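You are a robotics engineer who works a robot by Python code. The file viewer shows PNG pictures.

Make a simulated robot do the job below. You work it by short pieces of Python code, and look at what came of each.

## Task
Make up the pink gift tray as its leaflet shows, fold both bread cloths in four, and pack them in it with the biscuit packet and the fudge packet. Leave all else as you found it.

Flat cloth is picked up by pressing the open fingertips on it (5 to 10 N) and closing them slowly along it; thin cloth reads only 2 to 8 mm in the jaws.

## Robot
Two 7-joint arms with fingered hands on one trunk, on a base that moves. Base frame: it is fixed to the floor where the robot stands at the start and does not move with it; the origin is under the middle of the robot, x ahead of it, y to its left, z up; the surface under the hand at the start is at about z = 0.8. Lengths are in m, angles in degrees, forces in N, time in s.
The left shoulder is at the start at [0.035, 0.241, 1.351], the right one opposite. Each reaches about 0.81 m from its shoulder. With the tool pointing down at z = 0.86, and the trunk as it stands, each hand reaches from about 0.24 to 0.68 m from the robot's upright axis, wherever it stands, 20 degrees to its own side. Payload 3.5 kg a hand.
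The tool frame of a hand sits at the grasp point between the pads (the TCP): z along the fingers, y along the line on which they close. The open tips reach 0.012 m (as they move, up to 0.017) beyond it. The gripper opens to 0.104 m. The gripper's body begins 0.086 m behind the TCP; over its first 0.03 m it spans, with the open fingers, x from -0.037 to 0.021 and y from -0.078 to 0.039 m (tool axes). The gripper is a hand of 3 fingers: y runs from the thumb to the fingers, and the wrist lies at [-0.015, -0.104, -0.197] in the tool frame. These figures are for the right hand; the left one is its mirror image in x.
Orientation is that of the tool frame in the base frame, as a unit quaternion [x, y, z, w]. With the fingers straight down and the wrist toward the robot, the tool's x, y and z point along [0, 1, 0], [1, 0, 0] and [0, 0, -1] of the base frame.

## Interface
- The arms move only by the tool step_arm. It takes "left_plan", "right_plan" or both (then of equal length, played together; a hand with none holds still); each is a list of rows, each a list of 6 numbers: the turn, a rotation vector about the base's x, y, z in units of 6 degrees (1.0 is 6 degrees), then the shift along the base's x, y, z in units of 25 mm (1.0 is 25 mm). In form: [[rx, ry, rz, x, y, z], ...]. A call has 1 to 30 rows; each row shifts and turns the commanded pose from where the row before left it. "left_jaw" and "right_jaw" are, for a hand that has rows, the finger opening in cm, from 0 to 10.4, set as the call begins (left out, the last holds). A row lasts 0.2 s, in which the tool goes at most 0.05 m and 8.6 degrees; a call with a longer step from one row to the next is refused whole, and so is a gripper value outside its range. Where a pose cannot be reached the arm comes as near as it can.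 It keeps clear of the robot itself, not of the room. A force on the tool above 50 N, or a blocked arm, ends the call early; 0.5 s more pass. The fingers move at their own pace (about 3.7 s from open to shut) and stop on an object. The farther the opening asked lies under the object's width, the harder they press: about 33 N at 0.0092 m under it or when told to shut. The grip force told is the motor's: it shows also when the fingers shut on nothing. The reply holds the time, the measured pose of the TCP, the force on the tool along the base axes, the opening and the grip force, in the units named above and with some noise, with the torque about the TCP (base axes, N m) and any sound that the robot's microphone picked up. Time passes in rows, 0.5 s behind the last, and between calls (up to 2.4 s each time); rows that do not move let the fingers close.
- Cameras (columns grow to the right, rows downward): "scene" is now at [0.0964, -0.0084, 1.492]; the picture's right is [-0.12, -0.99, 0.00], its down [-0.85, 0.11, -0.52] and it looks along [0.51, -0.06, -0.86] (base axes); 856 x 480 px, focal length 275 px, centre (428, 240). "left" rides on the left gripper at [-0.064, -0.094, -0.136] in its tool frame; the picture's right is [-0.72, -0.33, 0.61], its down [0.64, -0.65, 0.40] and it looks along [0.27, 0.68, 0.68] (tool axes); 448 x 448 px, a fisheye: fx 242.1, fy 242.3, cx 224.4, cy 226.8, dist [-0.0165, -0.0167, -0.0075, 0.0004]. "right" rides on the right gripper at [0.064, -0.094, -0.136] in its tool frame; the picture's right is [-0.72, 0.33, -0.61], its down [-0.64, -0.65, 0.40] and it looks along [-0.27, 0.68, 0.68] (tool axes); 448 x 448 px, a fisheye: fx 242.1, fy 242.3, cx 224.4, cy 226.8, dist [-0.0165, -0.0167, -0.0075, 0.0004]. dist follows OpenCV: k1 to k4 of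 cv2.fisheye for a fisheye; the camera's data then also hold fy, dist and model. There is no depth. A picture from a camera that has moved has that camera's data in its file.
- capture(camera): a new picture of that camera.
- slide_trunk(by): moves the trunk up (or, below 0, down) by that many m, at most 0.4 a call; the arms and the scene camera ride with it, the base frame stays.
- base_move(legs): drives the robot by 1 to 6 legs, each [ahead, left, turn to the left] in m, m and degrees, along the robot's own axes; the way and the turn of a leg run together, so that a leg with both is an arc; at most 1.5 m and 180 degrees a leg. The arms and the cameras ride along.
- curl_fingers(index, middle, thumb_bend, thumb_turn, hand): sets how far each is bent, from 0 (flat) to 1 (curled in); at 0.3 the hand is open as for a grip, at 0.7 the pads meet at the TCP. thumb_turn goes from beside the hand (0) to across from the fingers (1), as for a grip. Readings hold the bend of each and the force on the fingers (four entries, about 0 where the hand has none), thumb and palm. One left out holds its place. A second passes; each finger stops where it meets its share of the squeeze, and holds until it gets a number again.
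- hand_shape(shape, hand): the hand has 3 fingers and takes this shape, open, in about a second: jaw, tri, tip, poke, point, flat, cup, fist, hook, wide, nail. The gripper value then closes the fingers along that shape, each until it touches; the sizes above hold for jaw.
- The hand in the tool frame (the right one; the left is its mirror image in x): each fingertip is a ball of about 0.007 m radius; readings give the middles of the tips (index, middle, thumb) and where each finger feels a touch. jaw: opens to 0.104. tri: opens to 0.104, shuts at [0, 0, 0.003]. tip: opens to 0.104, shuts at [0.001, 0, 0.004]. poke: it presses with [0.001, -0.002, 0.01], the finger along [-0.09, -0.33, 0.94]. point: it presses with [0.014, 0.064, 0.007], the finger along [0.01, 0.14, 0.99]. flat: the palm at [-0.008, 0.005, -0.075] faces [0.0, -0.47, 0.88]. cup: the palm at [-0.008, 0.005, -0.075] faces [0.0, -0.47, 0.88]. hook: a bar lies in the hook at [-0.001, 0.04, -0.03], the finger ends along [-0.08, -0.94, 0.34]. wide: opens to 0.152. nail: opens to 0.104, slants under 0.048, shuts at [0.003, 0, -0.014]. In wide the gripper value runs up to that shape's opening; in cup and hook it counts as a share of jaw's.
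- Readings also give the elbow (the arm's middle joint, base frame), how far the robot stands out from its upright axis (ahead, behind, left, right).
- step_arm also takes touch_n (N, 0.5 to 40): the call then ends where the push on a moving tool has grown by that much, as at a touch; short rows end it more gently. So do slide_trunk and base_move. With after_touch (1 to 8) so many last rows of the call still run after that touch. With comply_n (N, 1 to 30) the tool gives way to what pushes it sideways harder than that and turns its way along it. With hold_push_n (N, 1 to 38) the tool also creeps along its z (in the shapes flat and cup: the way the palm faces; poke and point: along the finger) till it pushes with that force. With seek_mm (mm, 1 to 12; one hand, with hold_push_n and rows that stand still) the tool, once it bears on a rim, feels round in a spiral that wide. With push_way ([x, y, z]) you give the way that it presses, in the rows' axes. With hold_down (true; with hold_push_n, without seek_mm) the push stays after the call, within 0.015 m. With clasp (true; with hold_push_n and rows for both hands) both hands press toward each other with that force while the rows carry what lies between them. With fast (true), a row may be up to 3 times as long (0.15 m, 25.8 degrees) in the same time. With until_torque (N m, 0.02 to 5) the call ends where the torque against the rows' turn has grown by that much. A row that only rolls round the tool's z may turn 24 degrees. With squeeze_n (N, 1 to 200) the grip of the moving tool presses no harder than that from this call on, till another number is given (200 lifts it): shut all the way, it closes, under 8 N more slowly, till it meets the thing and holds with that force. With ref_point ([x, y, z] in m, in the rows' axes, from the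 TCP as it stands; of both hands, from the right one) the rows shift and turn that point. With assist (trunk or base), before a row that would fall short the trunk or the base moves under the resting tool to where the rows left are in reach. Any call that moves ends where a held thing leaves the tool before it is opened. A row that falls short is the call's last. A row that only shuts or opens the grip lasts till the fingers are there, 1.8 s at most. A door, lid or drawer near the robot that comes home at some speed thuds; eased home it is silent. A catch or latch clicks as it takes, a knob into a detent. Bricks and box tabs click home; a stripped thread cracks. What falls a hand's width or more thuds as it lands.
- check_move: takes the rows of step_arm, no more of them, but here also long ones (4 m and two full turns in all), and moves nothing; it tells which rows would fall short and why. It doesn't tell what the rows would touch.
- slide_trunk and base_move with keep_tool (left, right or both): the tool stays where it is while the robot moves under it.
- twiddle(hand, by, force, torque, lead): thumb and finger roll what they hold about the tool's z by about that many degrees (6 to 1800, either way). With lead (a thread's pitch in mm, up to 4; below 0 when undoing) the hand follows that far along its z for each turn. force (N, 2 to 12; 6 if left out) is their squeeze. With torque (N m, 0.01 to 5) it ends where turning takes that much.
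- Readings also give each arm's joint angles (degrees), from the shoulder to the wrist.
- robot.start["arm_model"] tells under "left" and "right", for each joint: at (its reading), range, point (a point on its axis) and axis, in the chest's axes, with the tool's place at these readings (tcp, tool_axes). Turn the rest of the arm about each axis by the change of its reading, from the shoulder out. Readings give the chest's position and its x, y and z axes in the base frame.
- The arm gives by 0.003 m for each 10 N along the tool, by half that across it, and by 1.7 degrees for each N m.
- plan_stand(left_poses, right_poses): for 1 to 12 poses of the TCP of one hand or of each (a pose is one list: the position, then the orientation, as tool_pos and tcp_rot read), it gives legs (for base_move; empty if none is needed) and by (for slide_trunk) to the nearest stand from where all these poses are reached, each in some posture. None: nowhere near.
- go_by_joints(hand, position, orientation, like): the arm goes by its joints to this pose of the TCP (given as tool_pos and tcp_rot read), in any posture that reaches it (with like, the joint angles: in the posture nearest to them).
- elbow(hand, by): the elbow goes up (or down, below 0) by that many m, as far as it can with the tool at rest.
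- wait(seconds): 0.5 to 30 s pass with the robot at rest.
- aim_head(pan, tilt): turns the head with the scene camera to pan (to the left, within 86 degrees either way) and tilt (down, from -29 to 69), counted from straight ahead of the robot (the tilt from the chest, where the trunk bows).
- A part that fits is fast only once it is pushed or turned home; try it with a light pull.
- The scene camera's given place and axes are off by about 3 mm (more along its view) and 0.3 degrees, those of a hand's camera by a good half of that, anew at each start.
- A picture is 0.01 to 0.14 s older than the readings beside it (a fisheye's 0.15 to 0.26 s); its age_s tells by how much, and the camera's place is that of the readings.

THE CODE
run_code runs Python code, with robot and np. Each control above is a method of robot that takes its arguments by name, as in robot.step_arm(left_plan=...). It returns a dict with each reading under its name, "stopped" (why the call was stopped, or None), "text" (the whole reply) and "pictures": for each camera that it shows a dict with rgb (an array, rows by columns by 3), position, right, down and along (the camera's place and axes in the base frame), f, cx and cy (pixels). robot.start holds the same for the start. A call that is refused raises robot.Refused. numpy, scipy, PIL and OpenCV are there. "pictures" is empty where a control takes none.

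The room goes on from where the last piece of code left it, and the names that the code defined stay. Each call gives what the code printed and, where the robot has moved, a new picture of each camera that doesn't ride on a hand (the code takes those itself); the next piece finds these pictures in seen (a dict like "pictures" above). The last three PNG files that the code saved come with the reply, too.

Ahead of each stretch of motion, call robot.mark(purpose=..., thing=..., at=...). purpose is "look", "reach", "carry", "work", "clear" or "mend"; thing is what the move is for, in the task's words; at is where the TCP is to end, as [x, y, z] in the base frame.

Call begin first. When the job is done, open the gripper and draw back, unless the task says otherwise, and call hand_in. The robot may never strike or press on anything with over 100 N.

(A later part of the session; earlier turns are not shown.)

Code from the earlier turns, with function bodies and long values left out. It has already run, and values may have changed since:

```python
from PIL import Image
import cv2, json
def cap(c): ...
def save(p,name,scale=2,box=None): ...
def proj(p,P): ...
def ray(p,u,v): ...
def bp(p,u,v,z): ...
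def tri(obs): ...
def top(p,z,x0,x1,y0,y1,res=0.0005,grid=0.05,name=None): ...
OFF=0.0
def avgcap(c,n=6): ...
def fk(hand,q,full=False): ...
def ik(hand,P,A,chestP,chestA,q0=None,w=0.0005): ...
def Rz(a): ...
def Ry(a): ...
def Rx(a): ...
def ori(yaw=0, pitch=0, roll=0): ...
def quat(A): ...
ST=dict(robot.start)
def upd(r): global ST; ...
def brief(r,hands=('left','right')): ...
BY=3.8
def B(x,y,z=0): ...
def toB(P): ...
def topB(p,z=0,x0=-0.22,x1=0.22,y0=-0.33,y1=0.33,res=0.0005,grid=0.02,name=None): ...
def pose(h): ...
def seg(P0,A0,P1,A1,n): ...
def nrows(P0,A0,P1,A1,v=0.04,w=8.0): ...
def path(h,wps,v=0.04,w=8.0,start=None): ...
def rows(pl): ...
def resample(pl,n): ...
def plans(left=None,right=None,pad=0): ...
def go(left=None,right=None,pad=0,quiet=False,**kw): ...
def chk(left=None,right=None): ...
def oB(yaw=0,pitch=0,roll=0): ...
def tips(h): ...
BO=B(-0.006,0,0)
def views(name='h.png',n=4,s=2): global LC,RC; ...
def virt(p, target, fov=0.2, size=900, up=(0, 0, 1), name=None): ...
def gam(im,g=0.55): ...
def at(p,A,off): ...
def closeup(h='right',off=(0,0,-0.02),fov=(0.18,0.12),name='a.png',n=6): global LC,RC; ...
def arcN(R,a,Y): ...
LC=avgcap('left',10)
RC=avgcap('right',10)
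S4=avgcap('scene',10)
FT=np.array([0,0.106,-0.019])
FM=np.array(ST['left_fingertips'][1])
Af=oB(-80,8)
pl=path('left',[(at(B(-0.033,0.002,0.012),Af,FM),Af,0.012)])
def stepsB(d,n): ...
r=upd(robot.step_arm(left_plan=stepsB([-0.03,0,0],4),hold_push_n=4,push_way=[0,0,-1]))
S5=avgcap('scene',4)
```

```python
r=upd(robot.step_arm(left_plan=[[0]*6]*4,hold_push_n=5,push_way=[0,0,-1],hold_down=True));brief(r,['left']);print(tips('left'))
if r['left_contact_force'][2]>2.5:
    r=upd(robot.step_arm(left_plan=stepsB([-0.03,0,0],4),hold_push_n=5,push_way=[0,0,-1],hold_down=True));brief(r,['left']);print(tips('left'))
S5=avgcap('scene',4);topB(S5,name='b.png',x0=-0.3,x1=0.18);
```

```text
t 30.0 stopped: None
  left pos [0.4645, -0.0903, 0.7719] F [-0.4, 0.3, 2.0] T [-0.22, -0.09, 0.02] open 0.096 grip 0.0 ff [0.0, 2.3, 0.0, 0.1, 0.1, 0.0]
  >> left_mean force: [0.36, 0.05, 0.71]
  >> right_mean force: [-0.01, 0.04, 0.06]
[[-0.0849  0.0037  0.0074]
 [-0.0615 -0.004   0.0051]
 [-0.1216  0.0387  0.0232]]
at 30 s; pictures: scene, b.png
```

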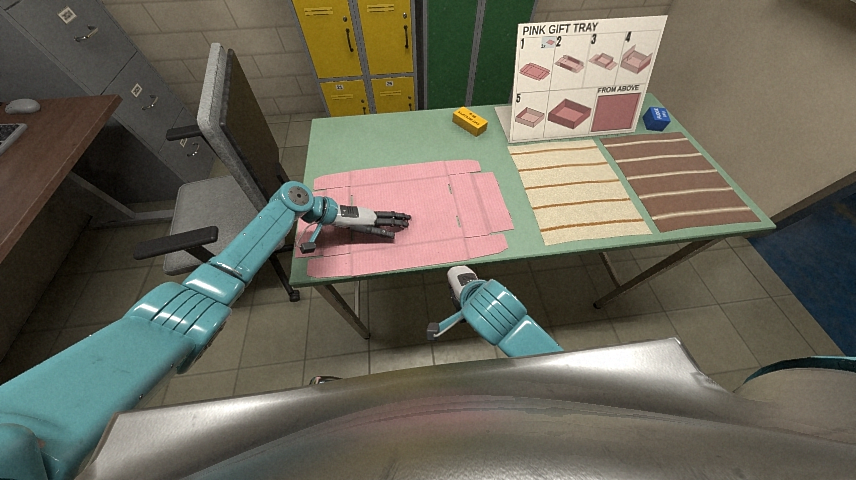

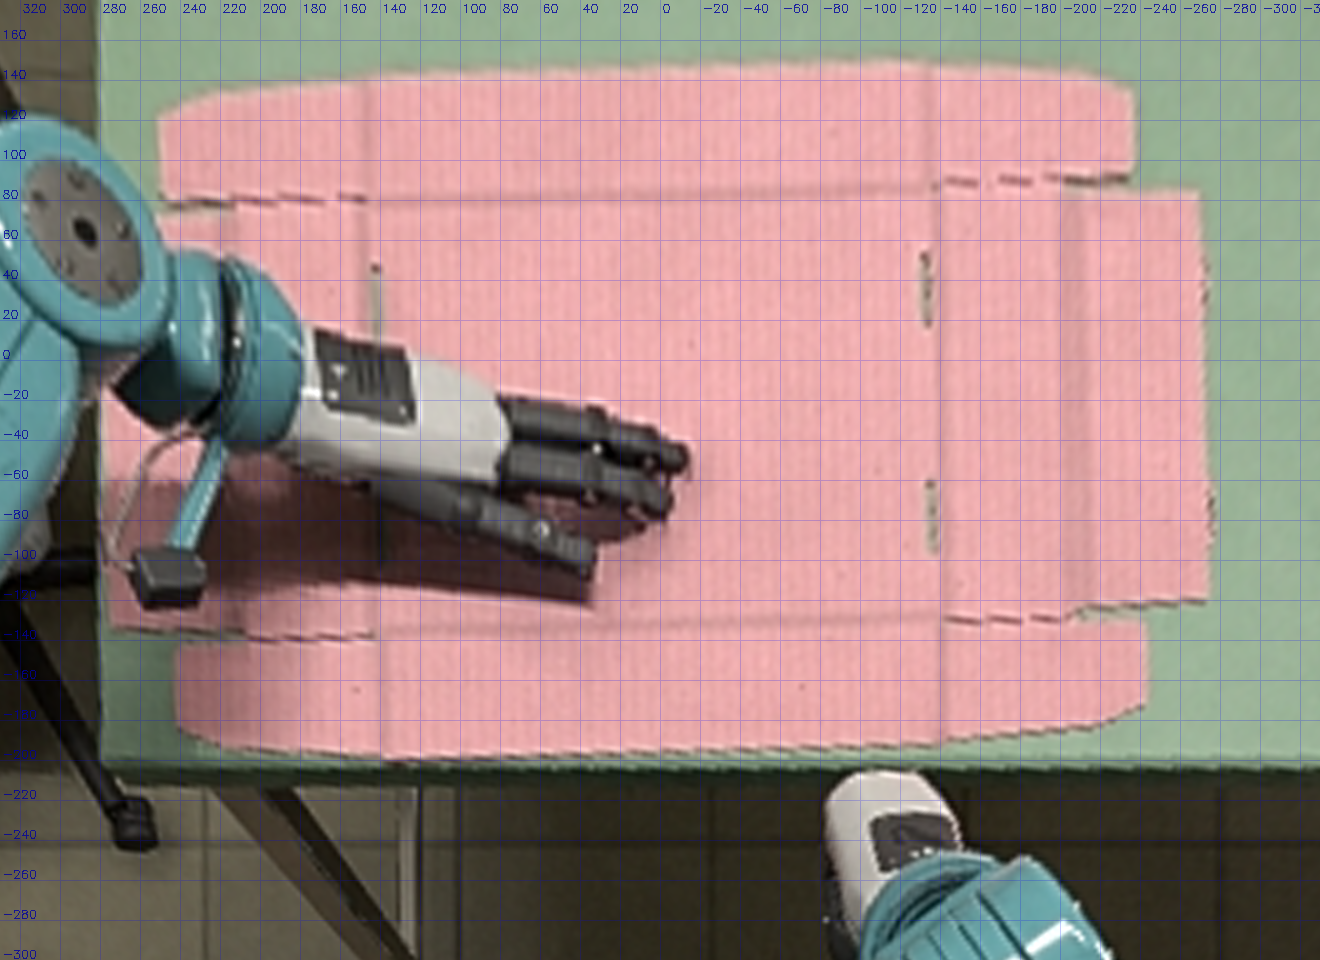

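```python
r=upd(robot.step_arm(left_plan=[[0]*6]+stepsB([-0.03,0,0],4),hold_push_n=5,push_way=[0,0,-1],hold_down=True));brief(r,['left']);print(tips('left'))
S5=avgcap('scene',4);topB(S5,name='b.png',x0=-0.3,x1=0.18);
```

```text
t 31.5 stopped: None
  left pos [0.436, -0.0933, 0.7708] F [2.4, -0.3, 4.4] T [-0.41, -0.03, 0.13] open 0.096 grip 0.0 ff [0.0, 4.6, 0.1, 0.0, 0.1, 0.0]
[[-0.1144  0.0033  0.0068]
 [-0.0898 -0.0047  0.0048]
 [-0.1501  0.0379  0.0225]]
at 32 s; pictures: scene, b.png
```

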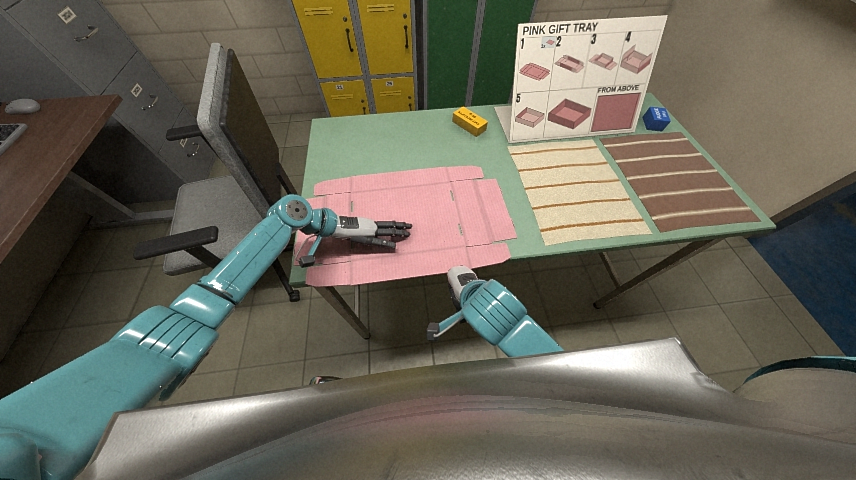

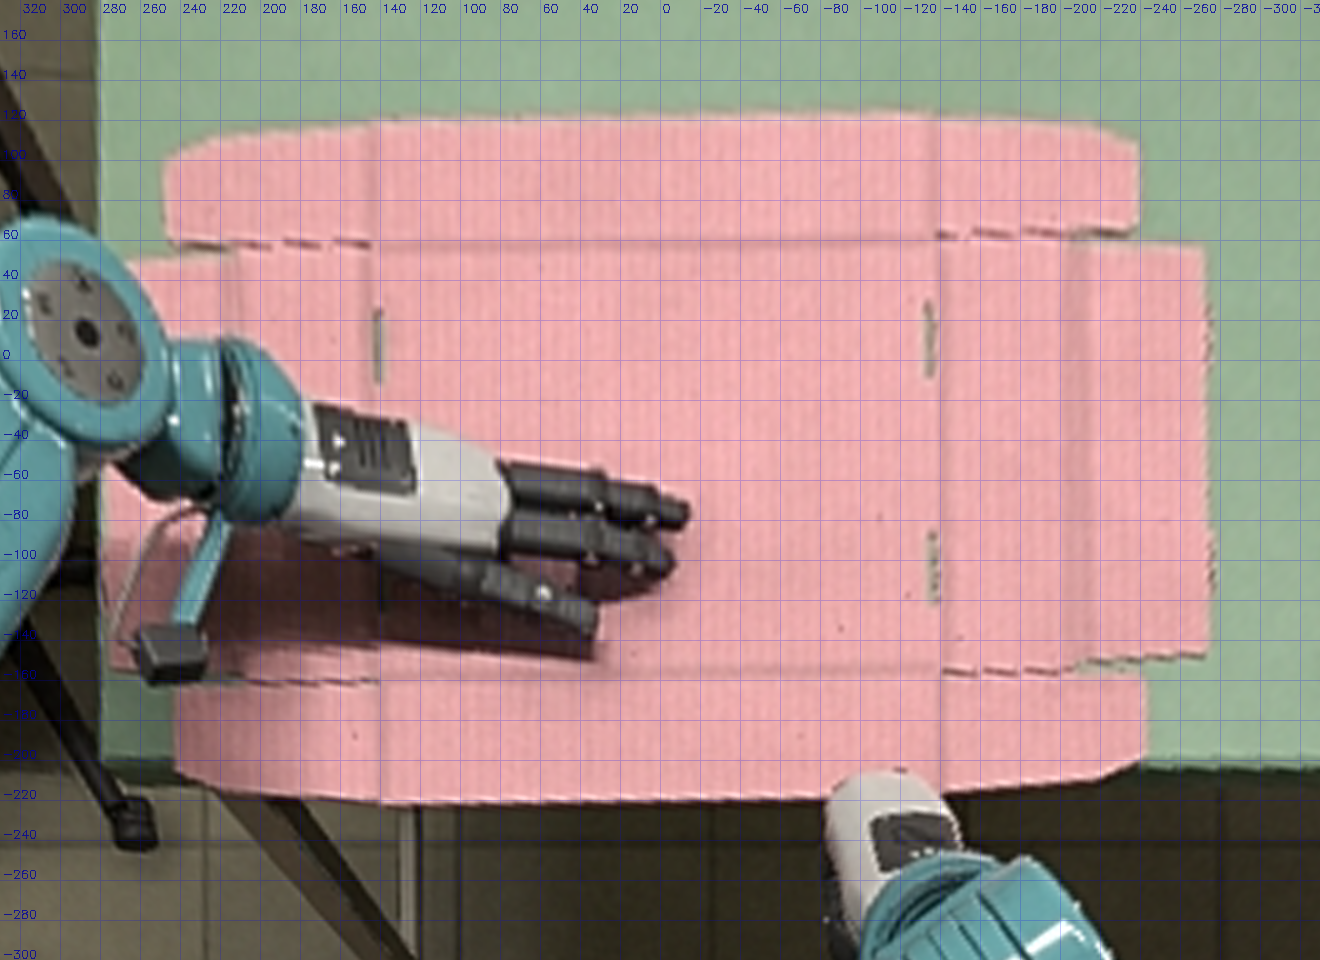

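```python
robot.mark(purpose='carry',thing='pink gift tray: draw the blank over the table edge',at=(pose('left')[0]+Rz(BY)@np.array([-0.093,0,0])).tolist())
r=upd(robot.step_arm(left_plan=stepsB([-0.093,0,0],8),hold_push_n=5,push_way=[0,0,-1],hold_down=True));brief(r,['left']);print(tips('left'))
BO0=BO.copy();BO0[2]=0.8015
BO=B(-0.149,0,0);BO[2]=0.8015
LC=avgcap('left',6);RC=avgcap('right',6);S5=avgcap('scene',4);topB(S5,name='b.png');topB(RC,name='a.png');topB(LC,name='c.png');
```

```text
t 33.6 stopped: None
  left pos [0.3439, -0.1003, 0.772] F [2.4, -0.3, 5.7] T [-0.54, -0.07, 0.12] open 0.096 grip 0.2 ff [0.0, 5.9, 0.1, 0.0, 0.0, 0.0]
[[-0.2067  0.0026  0.0086]
 [-0.1821 -0.0047  0.0046]
 [-0.2425  0.0373  0.0239]]
at 34 s; pictures: scene, b.png, a.png, c.png
```

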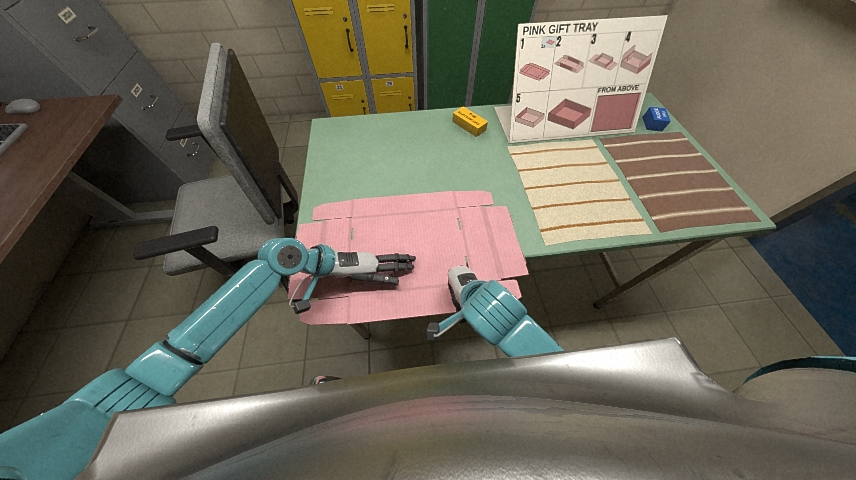

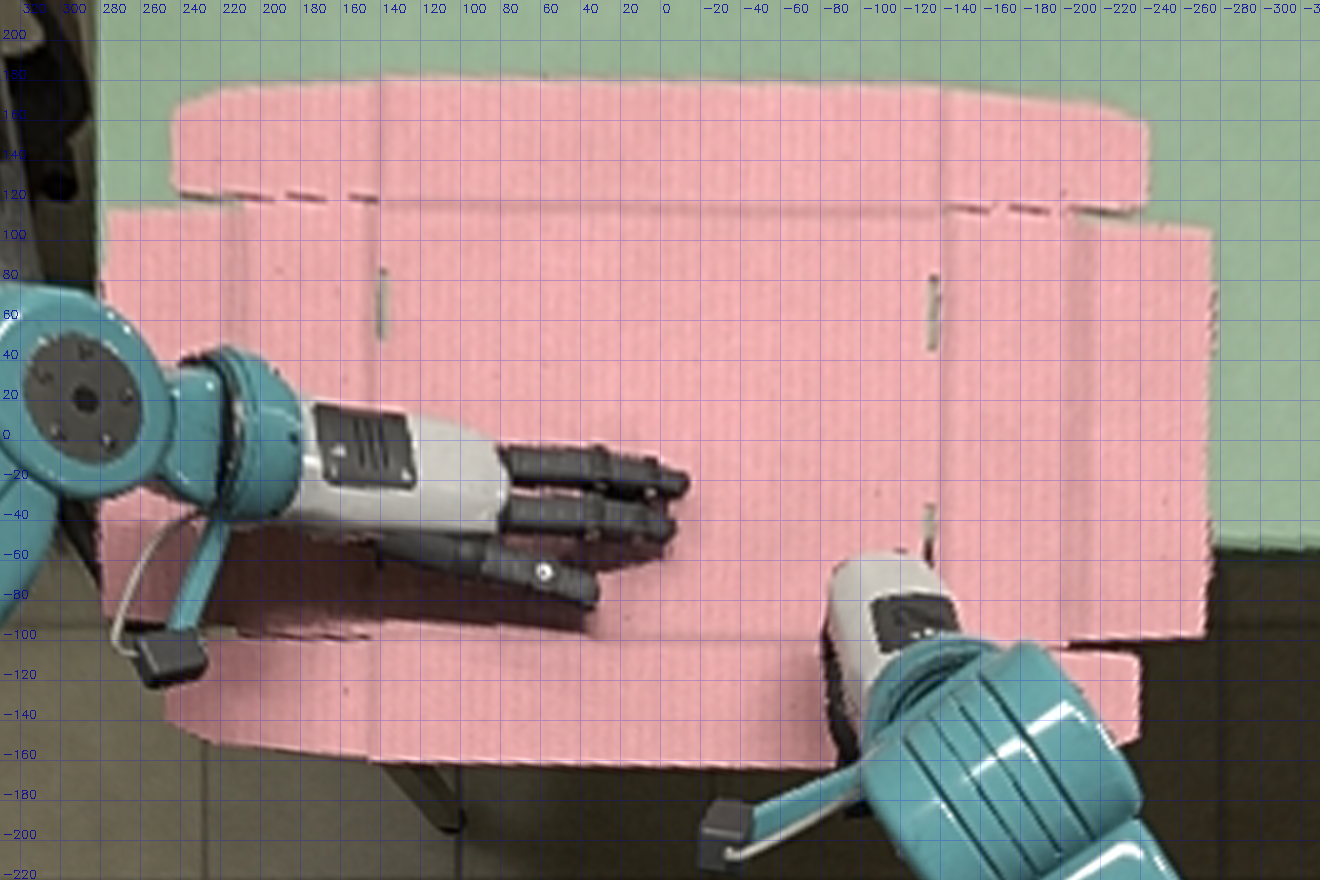

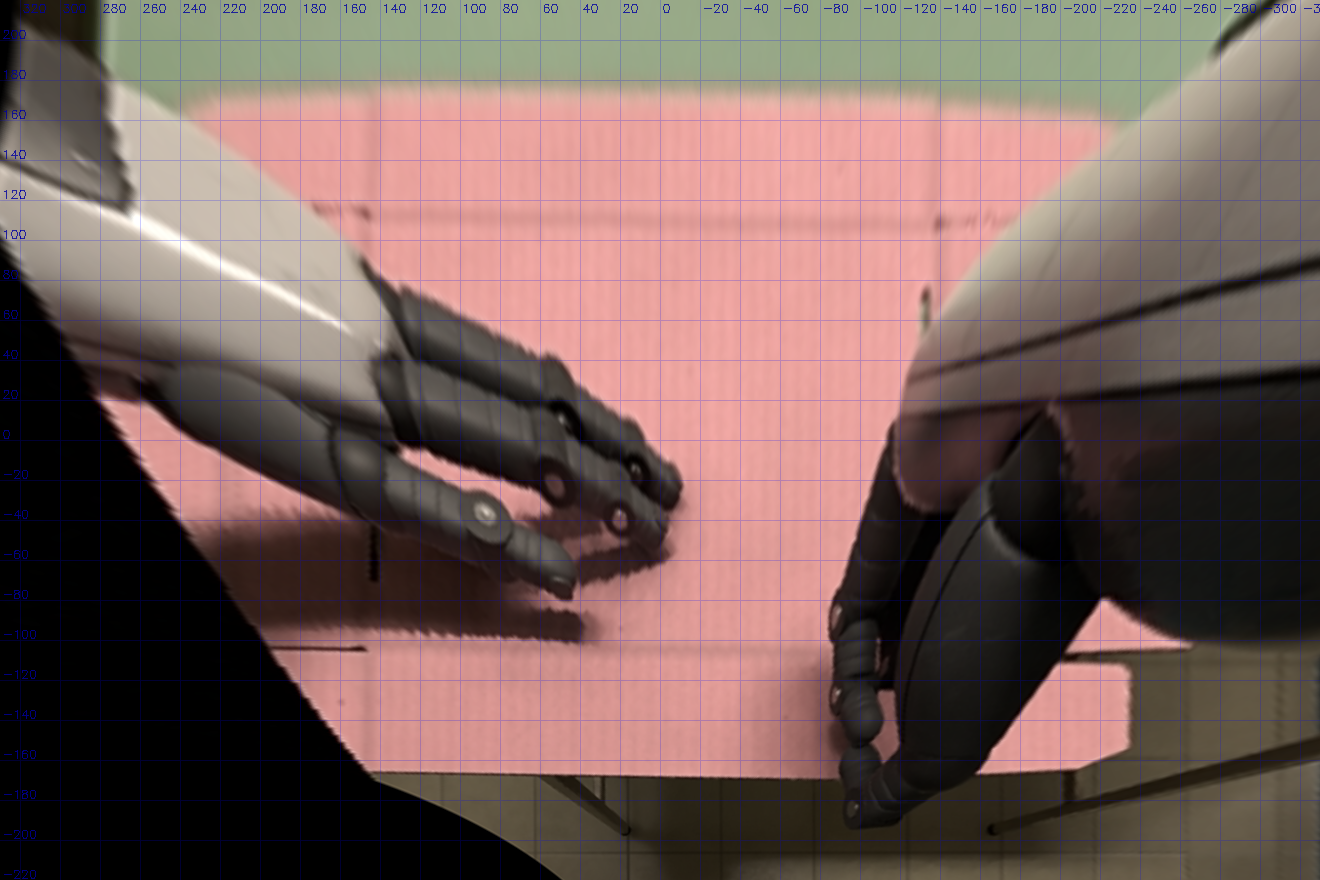

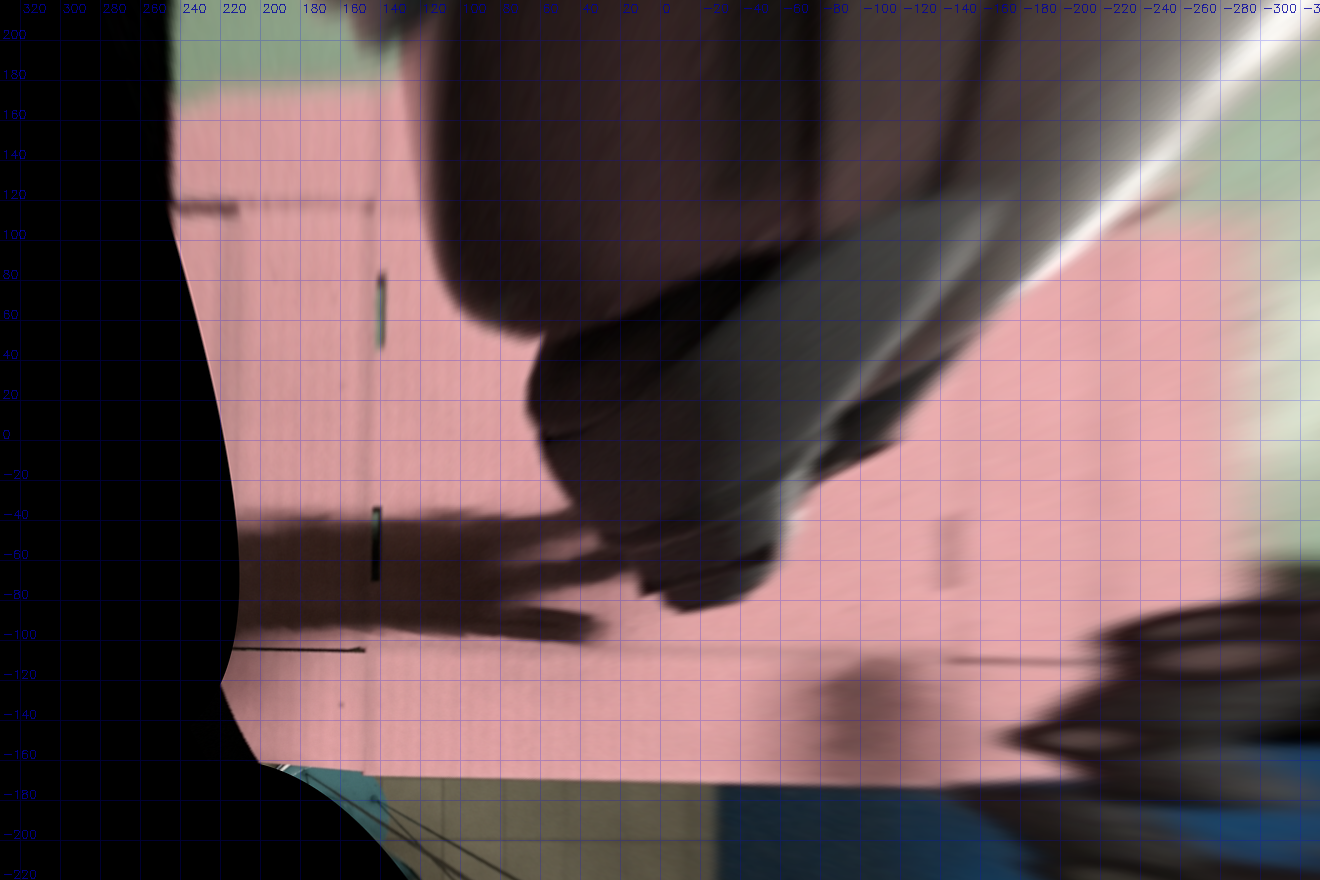

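```python
BO=B(0.003,0.003,0);BY=2.8
FM=np.array([0.0108,0.1047,-0.0155]);P,A=pose('left');print(ST['left_fingertips'])
robot.mark(purpose='reach',thing='pink gift tray: far long wall',at=B(0.165,-0.08,0.04).tolist())
Af=oB(-80,8)
t0=toB(P+A@FM)
pl=path('left',[(at(B(t0[0]-0.004,t0[1],0.02),Af,FM),Af,0.008),(at(B(-0.094,0.005,0.02),Af,FM),Af,0.012),(at(B(-0.096,0.005,0.011),Af,FM),Af,0.005)])
pr=path('right',[(B(-0.11,-0.10,0.05),oB(0,0),0.035),(B(0.12,-0.09,0.06),oB(0,5)),(B(0.165,-0.085,0.05),oB(0,5))])
r=robot.check_move(**plans(pl,pr));print(r['text'])
if 'every row' in r['text']:
    go(pl,pr)
    r=upd(robot.hand_shape(shape='hook',hand='right'));print(r['right_fingertips'],r['right_bend'],r['right_opening']);print(tips('right'),tips('left'))
    closeup('right',(0,0.02,-0.03),(0.2,0.16));
```

```text
[[-0.0116, 0.0952, -0.0248], [0.0113, 0.1061, -0.0189], [-0.0405, 0.0576, -0.0465]]
every row is in reach
left fingertips at the last pose, as now bent (base frame): [[0.292, -0.181, 0.815], [0.317, -0.186, 0.81], [0.255, -0.147, 0.832]]
right fingertips at the last pose, as now bent (base frame): [[0.566, -0.26, 0.876], [0.577, -0.272, 0.898], [0.557, -0.263, 0.864]]
t 36.0 stopped: None
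  left pos [0.284, -0.0876, 0.779] F [0.3, -0.4, 0.4] T [0.09, 0.04, -0.02] open 0.096 grip 0.0 ff [0.1, 0.0, 0.1, 0.0, 0.1, 0.0]
  right pos [0.5843, -0.2626, 0.852] F [-0.3, -0.1, -0.2] T [0.02, -0.04, 0.03] open 0.0 grip 0.2 ff [0.0, 0.1, 0.0, 0.0, 0.0, 0.0]
[[0.0076, 0.035, -0.0155], [-0.011, 0.0399, -0.0077], [0.0471, 0.0485, -0.0416]] [0.57, 0.49, 0.75, 0.13] 0.04
[[ 0.1978 -0.0777  0.0689]
 [ 0.2033 -0.0964  0.0616]
 [ 0.2092 -0.0382  0.0959]] [[-0.1225  0.0126  0.0137]
 [-0.0994  0.0052  0.0086]
 [-0.1577  0.0472  0.0307]]
at 38 s; pictures: scene, a.png
```

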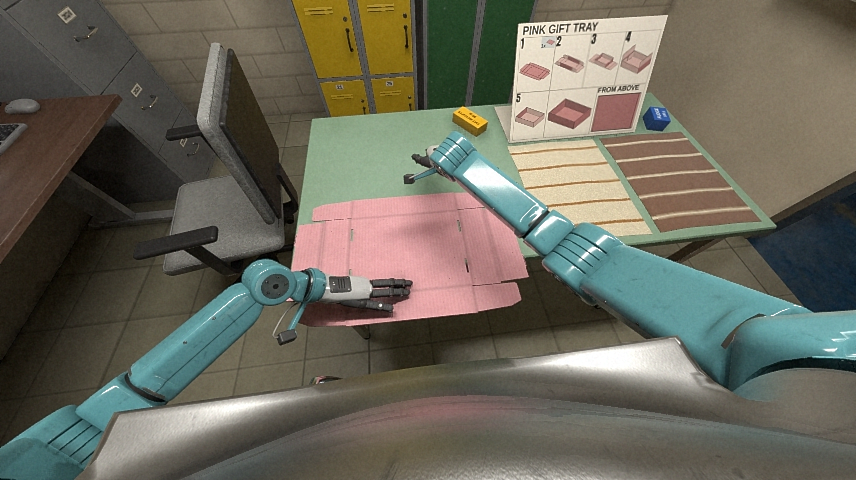

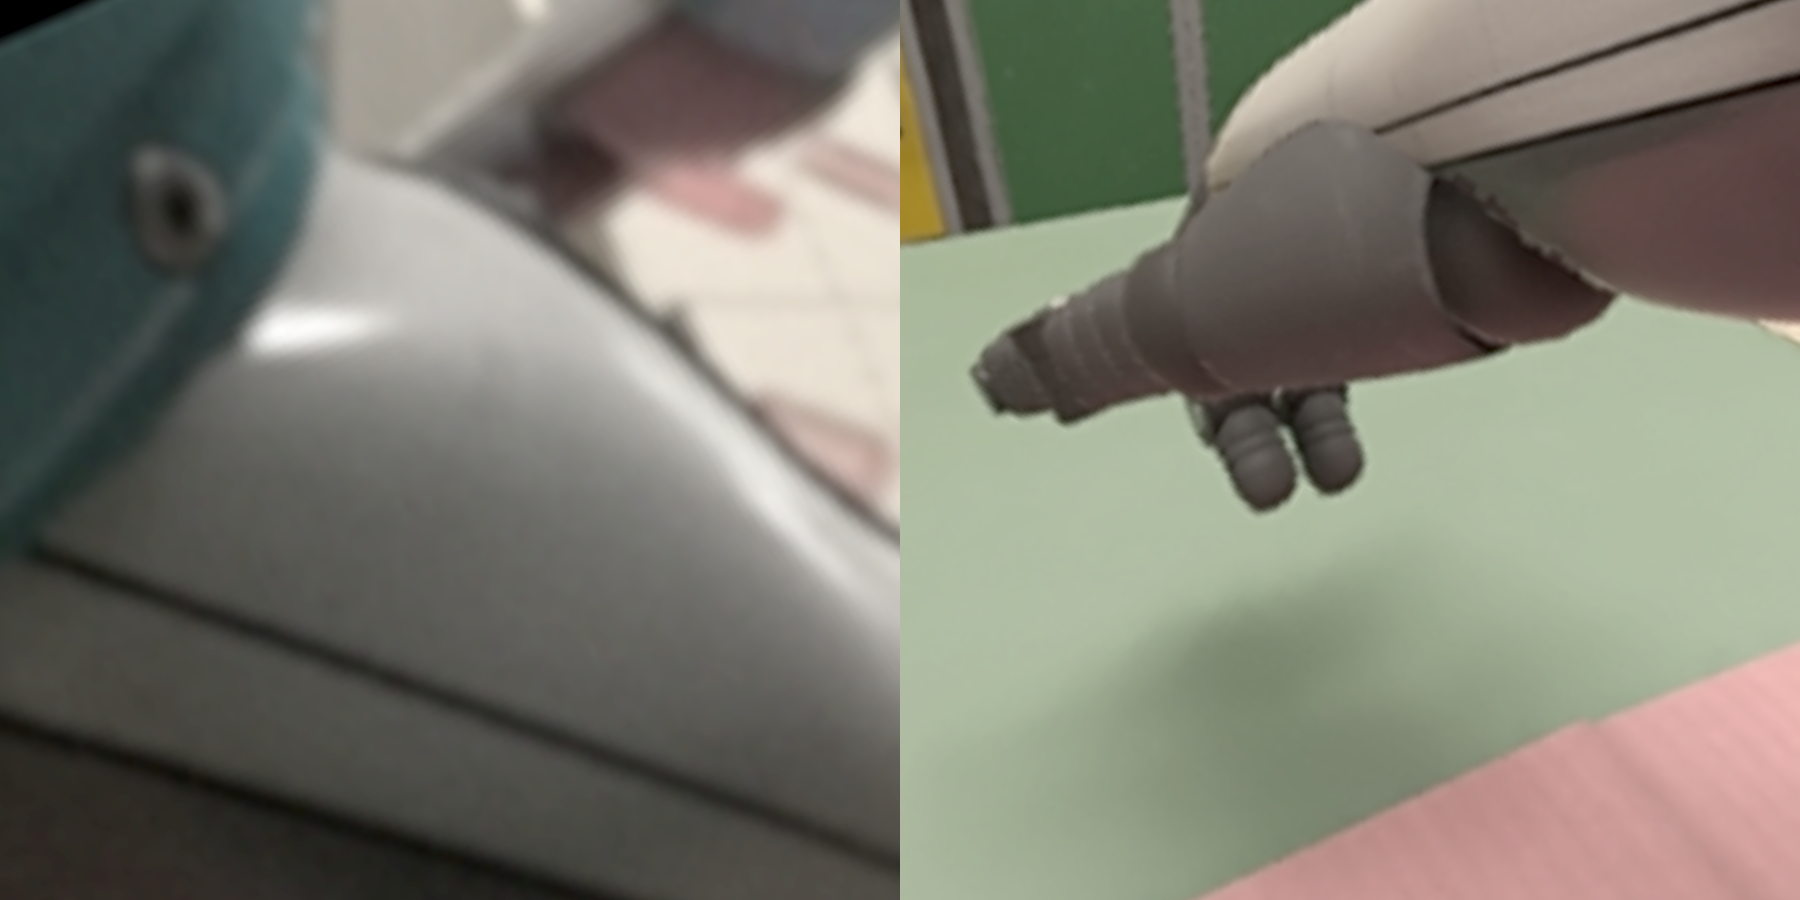

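```python
robot.mark(purpose='work',thing='pink gift tray: tip the far long wall off the table',at=(pose('left')[0]+np.array([0,0,-0.0115])).tolist())
Pl,Al=pose('left');Pr,Ar=pose('right')
pl=path('left',[(Pl+np.array([0,0,-0.0115]),None,0.002)])
pr=path('right',[(Pr+Rz(BY)@np.array([-0.008,0,-0.046]),None,0.01)])
r=robot.check_move(**plans(pl,pr));print(r['text'])
if 'every row' in r['text']:
    r=go(pl,pr);print(r['right_fingertips'],tips('right'),tips('left'))
    views()
```

```text
every row is in reach
left fingertips at the last pose, as now bent (base frame): [[0.292, -0.181, 0.804], [0.316, -0.186, 0.799], [0.255, -0.147, 0.821]]
right fingertips at the last pose, as now bent (base frame): [[0.609, -0.254, 0.823], [0.616, -0.273, 0.817], [0.619, -0.214, 0.852]]
t 39.3 stopped: None
  left pos [0.2838, -0.0883, 0.7682] F [0.0, -0.4, 2.1] T [-0.01, 0.0, -0.04] open 0.096 grip 0.0 ff [0.1, 1.2, 0.0, 0.1, 0.0, 0.0]
  right pos [0.5761, -0.2638, 0.8049] F [0.0, 0.0, 0.5] T [-0.02, 0.05, 0.02] open 0.04 grip 0.1 ff [0.1, 0.1, 0.1, 0.1, 0.0, 0.0]
[[0.0076, 0.0323, -0.0174], [-0.0113, 0.0369, -0.0117], [0.0484, 0.0478, -0.0417]] [[ 0.1877 -0.0779  0.0234]
 [ 0.1927 -0.0968  0.0182]
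 [ 0.2013 -0.037   0.0486]] [[-0.1226  0.0121  0.0032]
 [-0.0991  0.0048 -0.0005]
 [-0.1578  0.0467  0.02  ]]
at 39 s; pictures: scene, h.png
```

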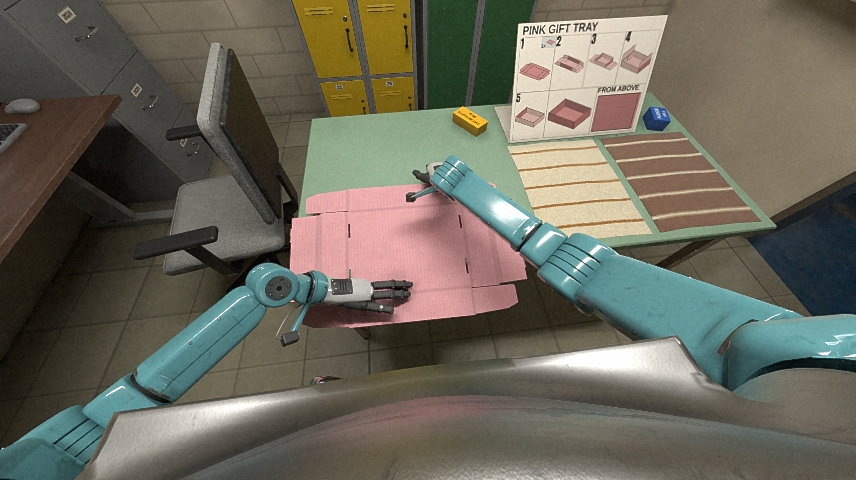

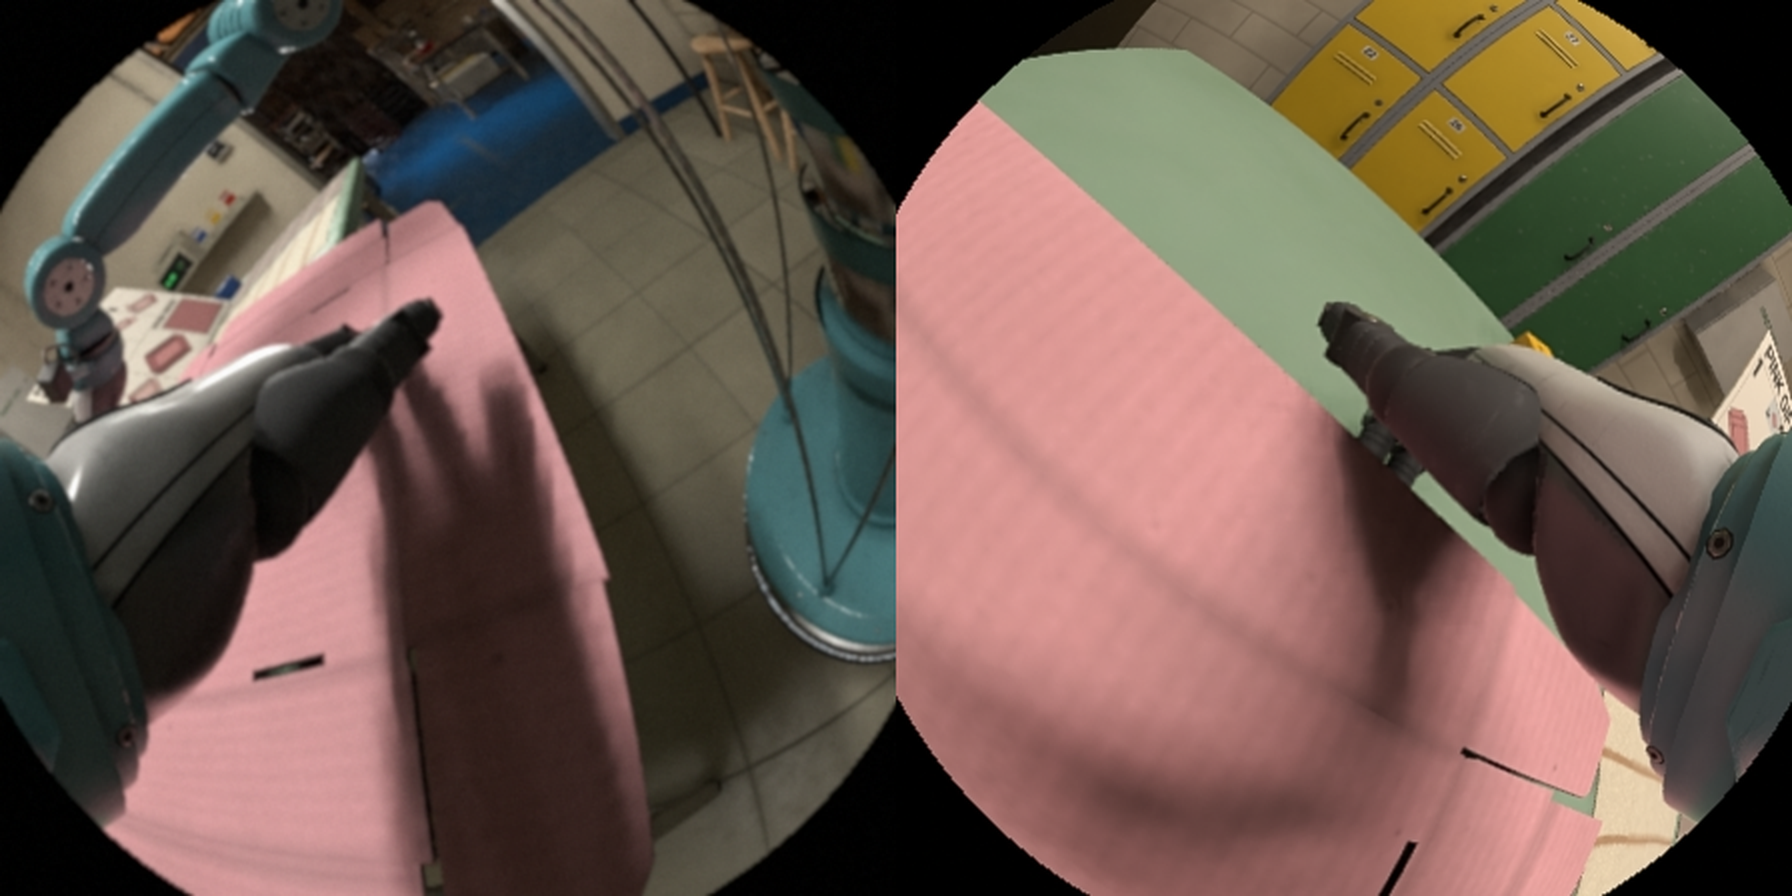

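```python
a_,b_,be_,h_=0.107,0.140,0.1425,0.063
def model(near=0,far=0,eNL=0,eNR=0,eFL=0,eFR=0,L=(0,0,0),R=(0,0,0),tilt=0,dx=0,dy=0,dyaw=0,piv=-0.061):
    # returns dict name-> polygon in B frame
    out={'floor':np.array([[a_,be_,0],[a_,-be_,0],[-a_,-be_,0],[-a_,be_,0.]])}
    for sx,nm,th,eL,eR in((-1,'near',near,eNL,eNR),(1,'far',far,eFL,eFR)):
        t=np.radians(th);u=np.array([sx*np.cos(t),0,np.sin(t)]);n=np.array([-sx*np.sin(t),0,np.cos(t)]);o=np.array([sx*a_,0,0]);Y=np.array([0,1.,0])
        out[nm]=np.array([o+Y*b_,o+Y*b_+u*h_,o-Y*b_+u*h_,o-Y*b_])
        for sy,e,k in((1,eL,'L'),(-1,eR,'R')):
            e=np.radians(e);w=sy*Y*np.cos(e)+n*np.sin(e);c=o+sy*Y*b_
            out[nm+k]=np.array([c+u*p+w*q for p,q in[(0.002,0),(0.002,0.095),(0.006,0.099),(0.045,0.099),(0.055,0.078),(0.061,0)]])
    for sy,k,an in((1,'L',L),(-1,'R',R)):
        c=np.array([0,sy*be_,0.]);t=0;X=np.array([1.,0,0])
        for nm,ln,w0,w1,d in zip(('out','spine','in'),(0.0625,0.008,0.060),(0.107,0.104,0.104),(0.107,0.104,0.100),an):
            t+=np.radians(d);u=np.array([0,sy*np.cos(t),np.sin(t)])
            out[nm+k]=np.array([c+X*w0,c+u*ln+X*w1,c+u*ln-X*w1,c-X*w0]);c=c+u*ln
        for sx in(1,-1):
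            out['slot%s%d'%(k,sx)]=np.array([[sx*0.038,sy*0.133,0],[sx*0.074,sy*0.133,0],[sx*0.074,sy*0.138,0],[sx*0.038,sy*0.138,0]])
    Rt=Ry(-tilt);pv=np.array([piv,0,0])
    return {k:((v@Rz(dyaw).T+np.array([dx,dy,0]))-pv)@Rt.T+pv for k,v in out.items()}
def overlay(p,M,scale=2,col=(0,255,255),box=None,g=1.0):
    im=np.array(Image.fromarray(gam(p['rgb'],g)).resize((int(p['rgb'].shape[1]*scale),int(p['rgb'].shape[0]*scale)),Image.LANCZOS))
    ov=im.copy()
    for k,poly in M.items():
        for i in range(len(poly)):
            s=np.linspace(0,1,15)[:,None];W=(poly[i]*(1-s)+poly[(i+1)%len(poly)]*s)@Rz(BY).T+BO
            uv=(proj(p,W)-OFF+0.5)*scale-0.5
            if (uv[:,0]<-5000).any(): continue
            cv2.polylines(ov,[(uv*16).round().astype(np.int32)],False,col,1,cv2.LINE_AA,4)
    im=cv2.addWeighted(im,0.3,ov,0.7,0)
    if box: im=im[int(box[1]*scale):int(box[3]*scale),int(box[0]*scale):int(box[2]*scale)]
    return im
def rayB(p,u,v): return toB(p['position']),Rz(BY).T@ray(p,u,v)
def on_cyl(p,u,v,c,axis,R):
    o,d=rayB(p,u,v);ax=np.array(axis,float);o2=o-np.array(c);o2=o2-ax*(o2@ax);d2=d-ax*(d@ax)
    ts=np.roots([d2@d2,2*o2@d2,o2@o2-R*R]);return [(o+t*d).round(4) for t in ts.real if abs(ts.imag).max()<1e-9]
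for u,v in[(1300,380),(1100,203),(1450,522)]:
    print(on_cyl(RC,(u-896)/2-.25,v/2-.25,(-0.061,0,0),(0,1,0),0.231))
M=model(tilt=10)
Image.fromarray(np.hstack([overlay(LC,M),overlay(RC,M)])).save('a.png')
```

```text
[array([-0.0817, -0.0032,  0.2301]), array([ 0.1658, -0.0359,  0.0441])]
[array([-0.0814, -0.103 ,  0.2301]), array([0.1658, 0.0491, 0.0439])]
[array([-0.0801,  0.0768,  0.2302]), array([ 0.166 , -0.1052,  0.0428])]
at 39 s; pictures: a.png
```

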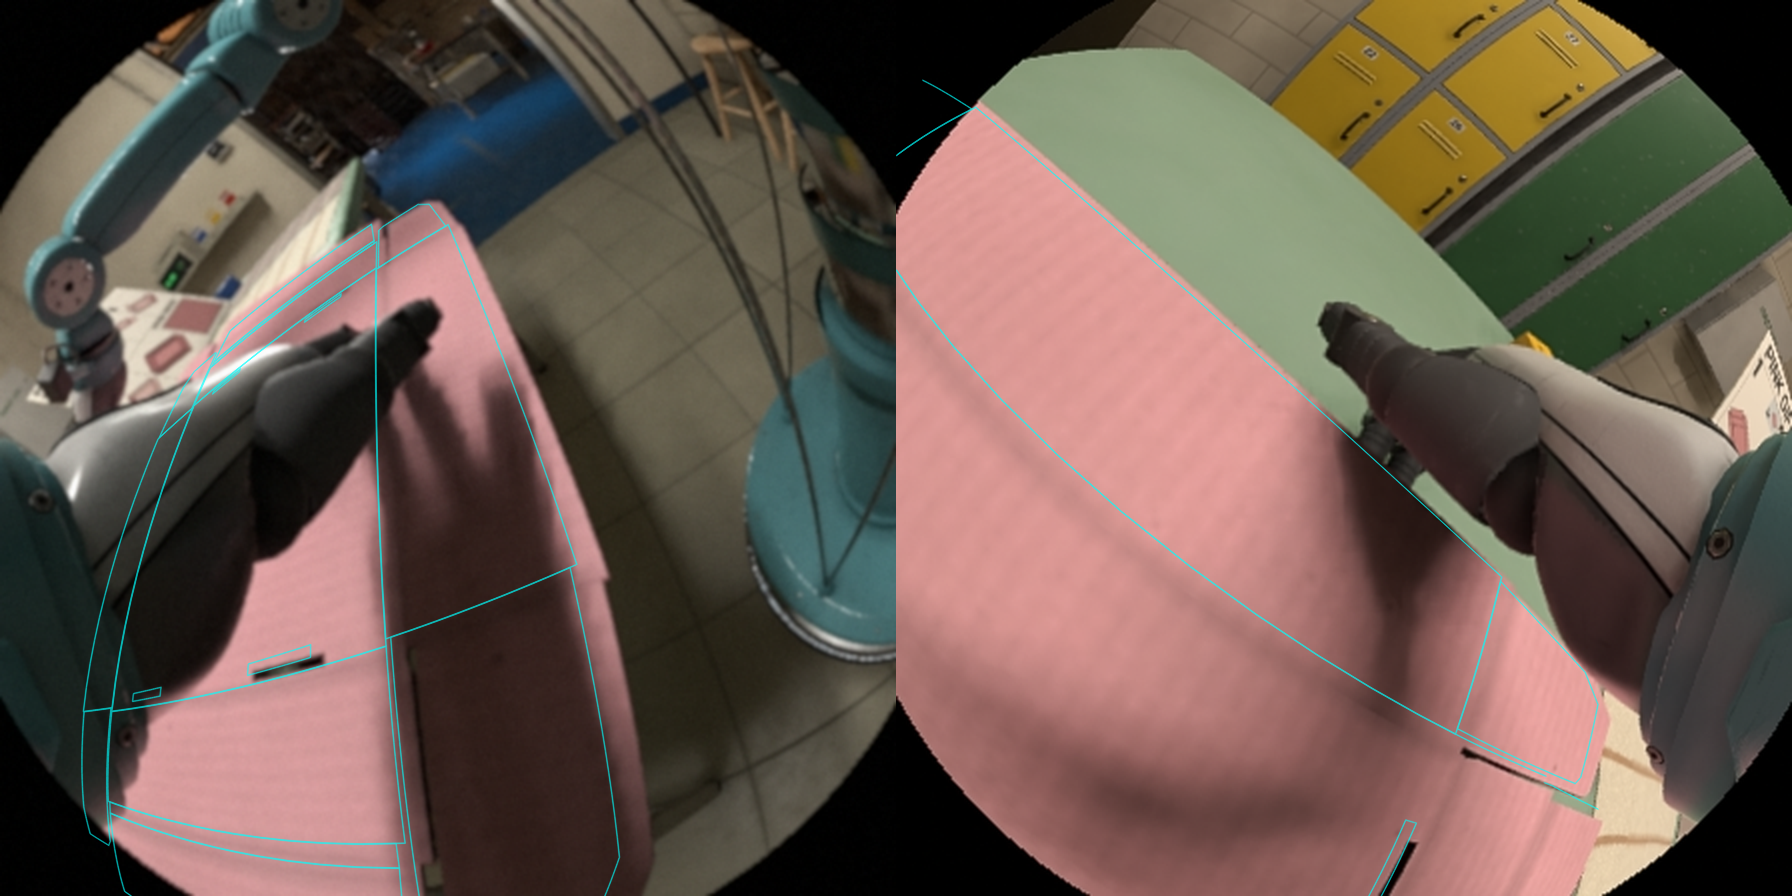

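```python
robot.mark(purpose='reach',thing='pink gift tray: far long wall',at=(pose('right')[0]+Rz(BY)@np.array([-0.038,0,-0.003])).tolist())
Pr,Ar=pose('right')
go(None,path('right',[(Pr+Rz(BY)@np.array([-0.038,0,-0.003]),None,0.01)]),touch_n=5);print(tips('right'))
robot.mark(purpose='work',thing='pink gift tray: hold its floor down',at=at(B(0.015,0.02,0.004),Af,FM).tolist())
P,A=pose('left');t0=toB(P+A@FM)
Af=oB(-85,5)
pl=path('left',[(at(B(t0[0],t0[1],0.008),A,FM),A,0.004),(at(B(-0.07,0.01,0.028),Af,FM),Af,0.015),(at(B(0.012,0.02,0.03),Af,FM),Af,0.025),(at(B(0.015,0.02,0.006),Af,FM),Af,0.006)])
go(pl)
r=upd(robot.step_arm(left_plan=[[0]*6]*4,hold_push_n=9,push_way=[0,0,-1],hold_down=True));brief(r);print(tips('left'),tips('right'))
views()
```

```text
t 41.3 stopped: None
  right pos [0.5379, -0.2659, 0.8031] F [0.8, 0.2, 0.5] T [0.0, 0.11, 0.0] open 0.04 grip 0.1 ff [0.0, 0.0, 0.0, 0.0, 0.2, 0.1]
[[ 0.1494 -0.0782  0.0217]
 [ 0.1544 -0.0971  0.0165]
 [ 0.1629 -0.0373  0.0471]]
t 45.0 stopped: None
  left pos [0.4053, -0.065, 0.7844] F [-1.0, 1.8, 5.2] T [-0.47, -0.13, -0.05] open 0.096 grip 0.0 ff [0.0, 4.8, 0.0, 0.0, 0.1, 0.1]
t 46.1 stopped: None
  left pos [0.4049, -0.0661, 0.7834] F [-1.8, 1.3, 7.9] T [-0.71, -0.23, -0.11] open 0.096 grip 0.1 ff [0.1, 7.6, 0.1, 0.1, 0.1, 0.1]
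  right pos [0.5379, -0.2664, 0.8019] F [1.8, -1.2, -2.5] T [-0.02, 0.22, -0.06] open 0.0397 grip 0.1 ff [3.1, 0.1, 0.0, 0.0, 0.0, 0.0]
  >> left_mean force: [-1.81, 1.48, 7.19]
  >> right_mean force: [1.41, -1.13, -2.29]
[[-0.0087  0.0277  0.0168]
 [ 0.0155  0.0157  0.0143]
 [-0.0406  0.065   0.0343]] [[ 0.1502 -0.0785  0.0193]
 [ 0.1545 -0.0977  0.0151]
 [ 0.1632 -0.0379  0.0457]]
at 46 s; pictures: scene, h.png
```

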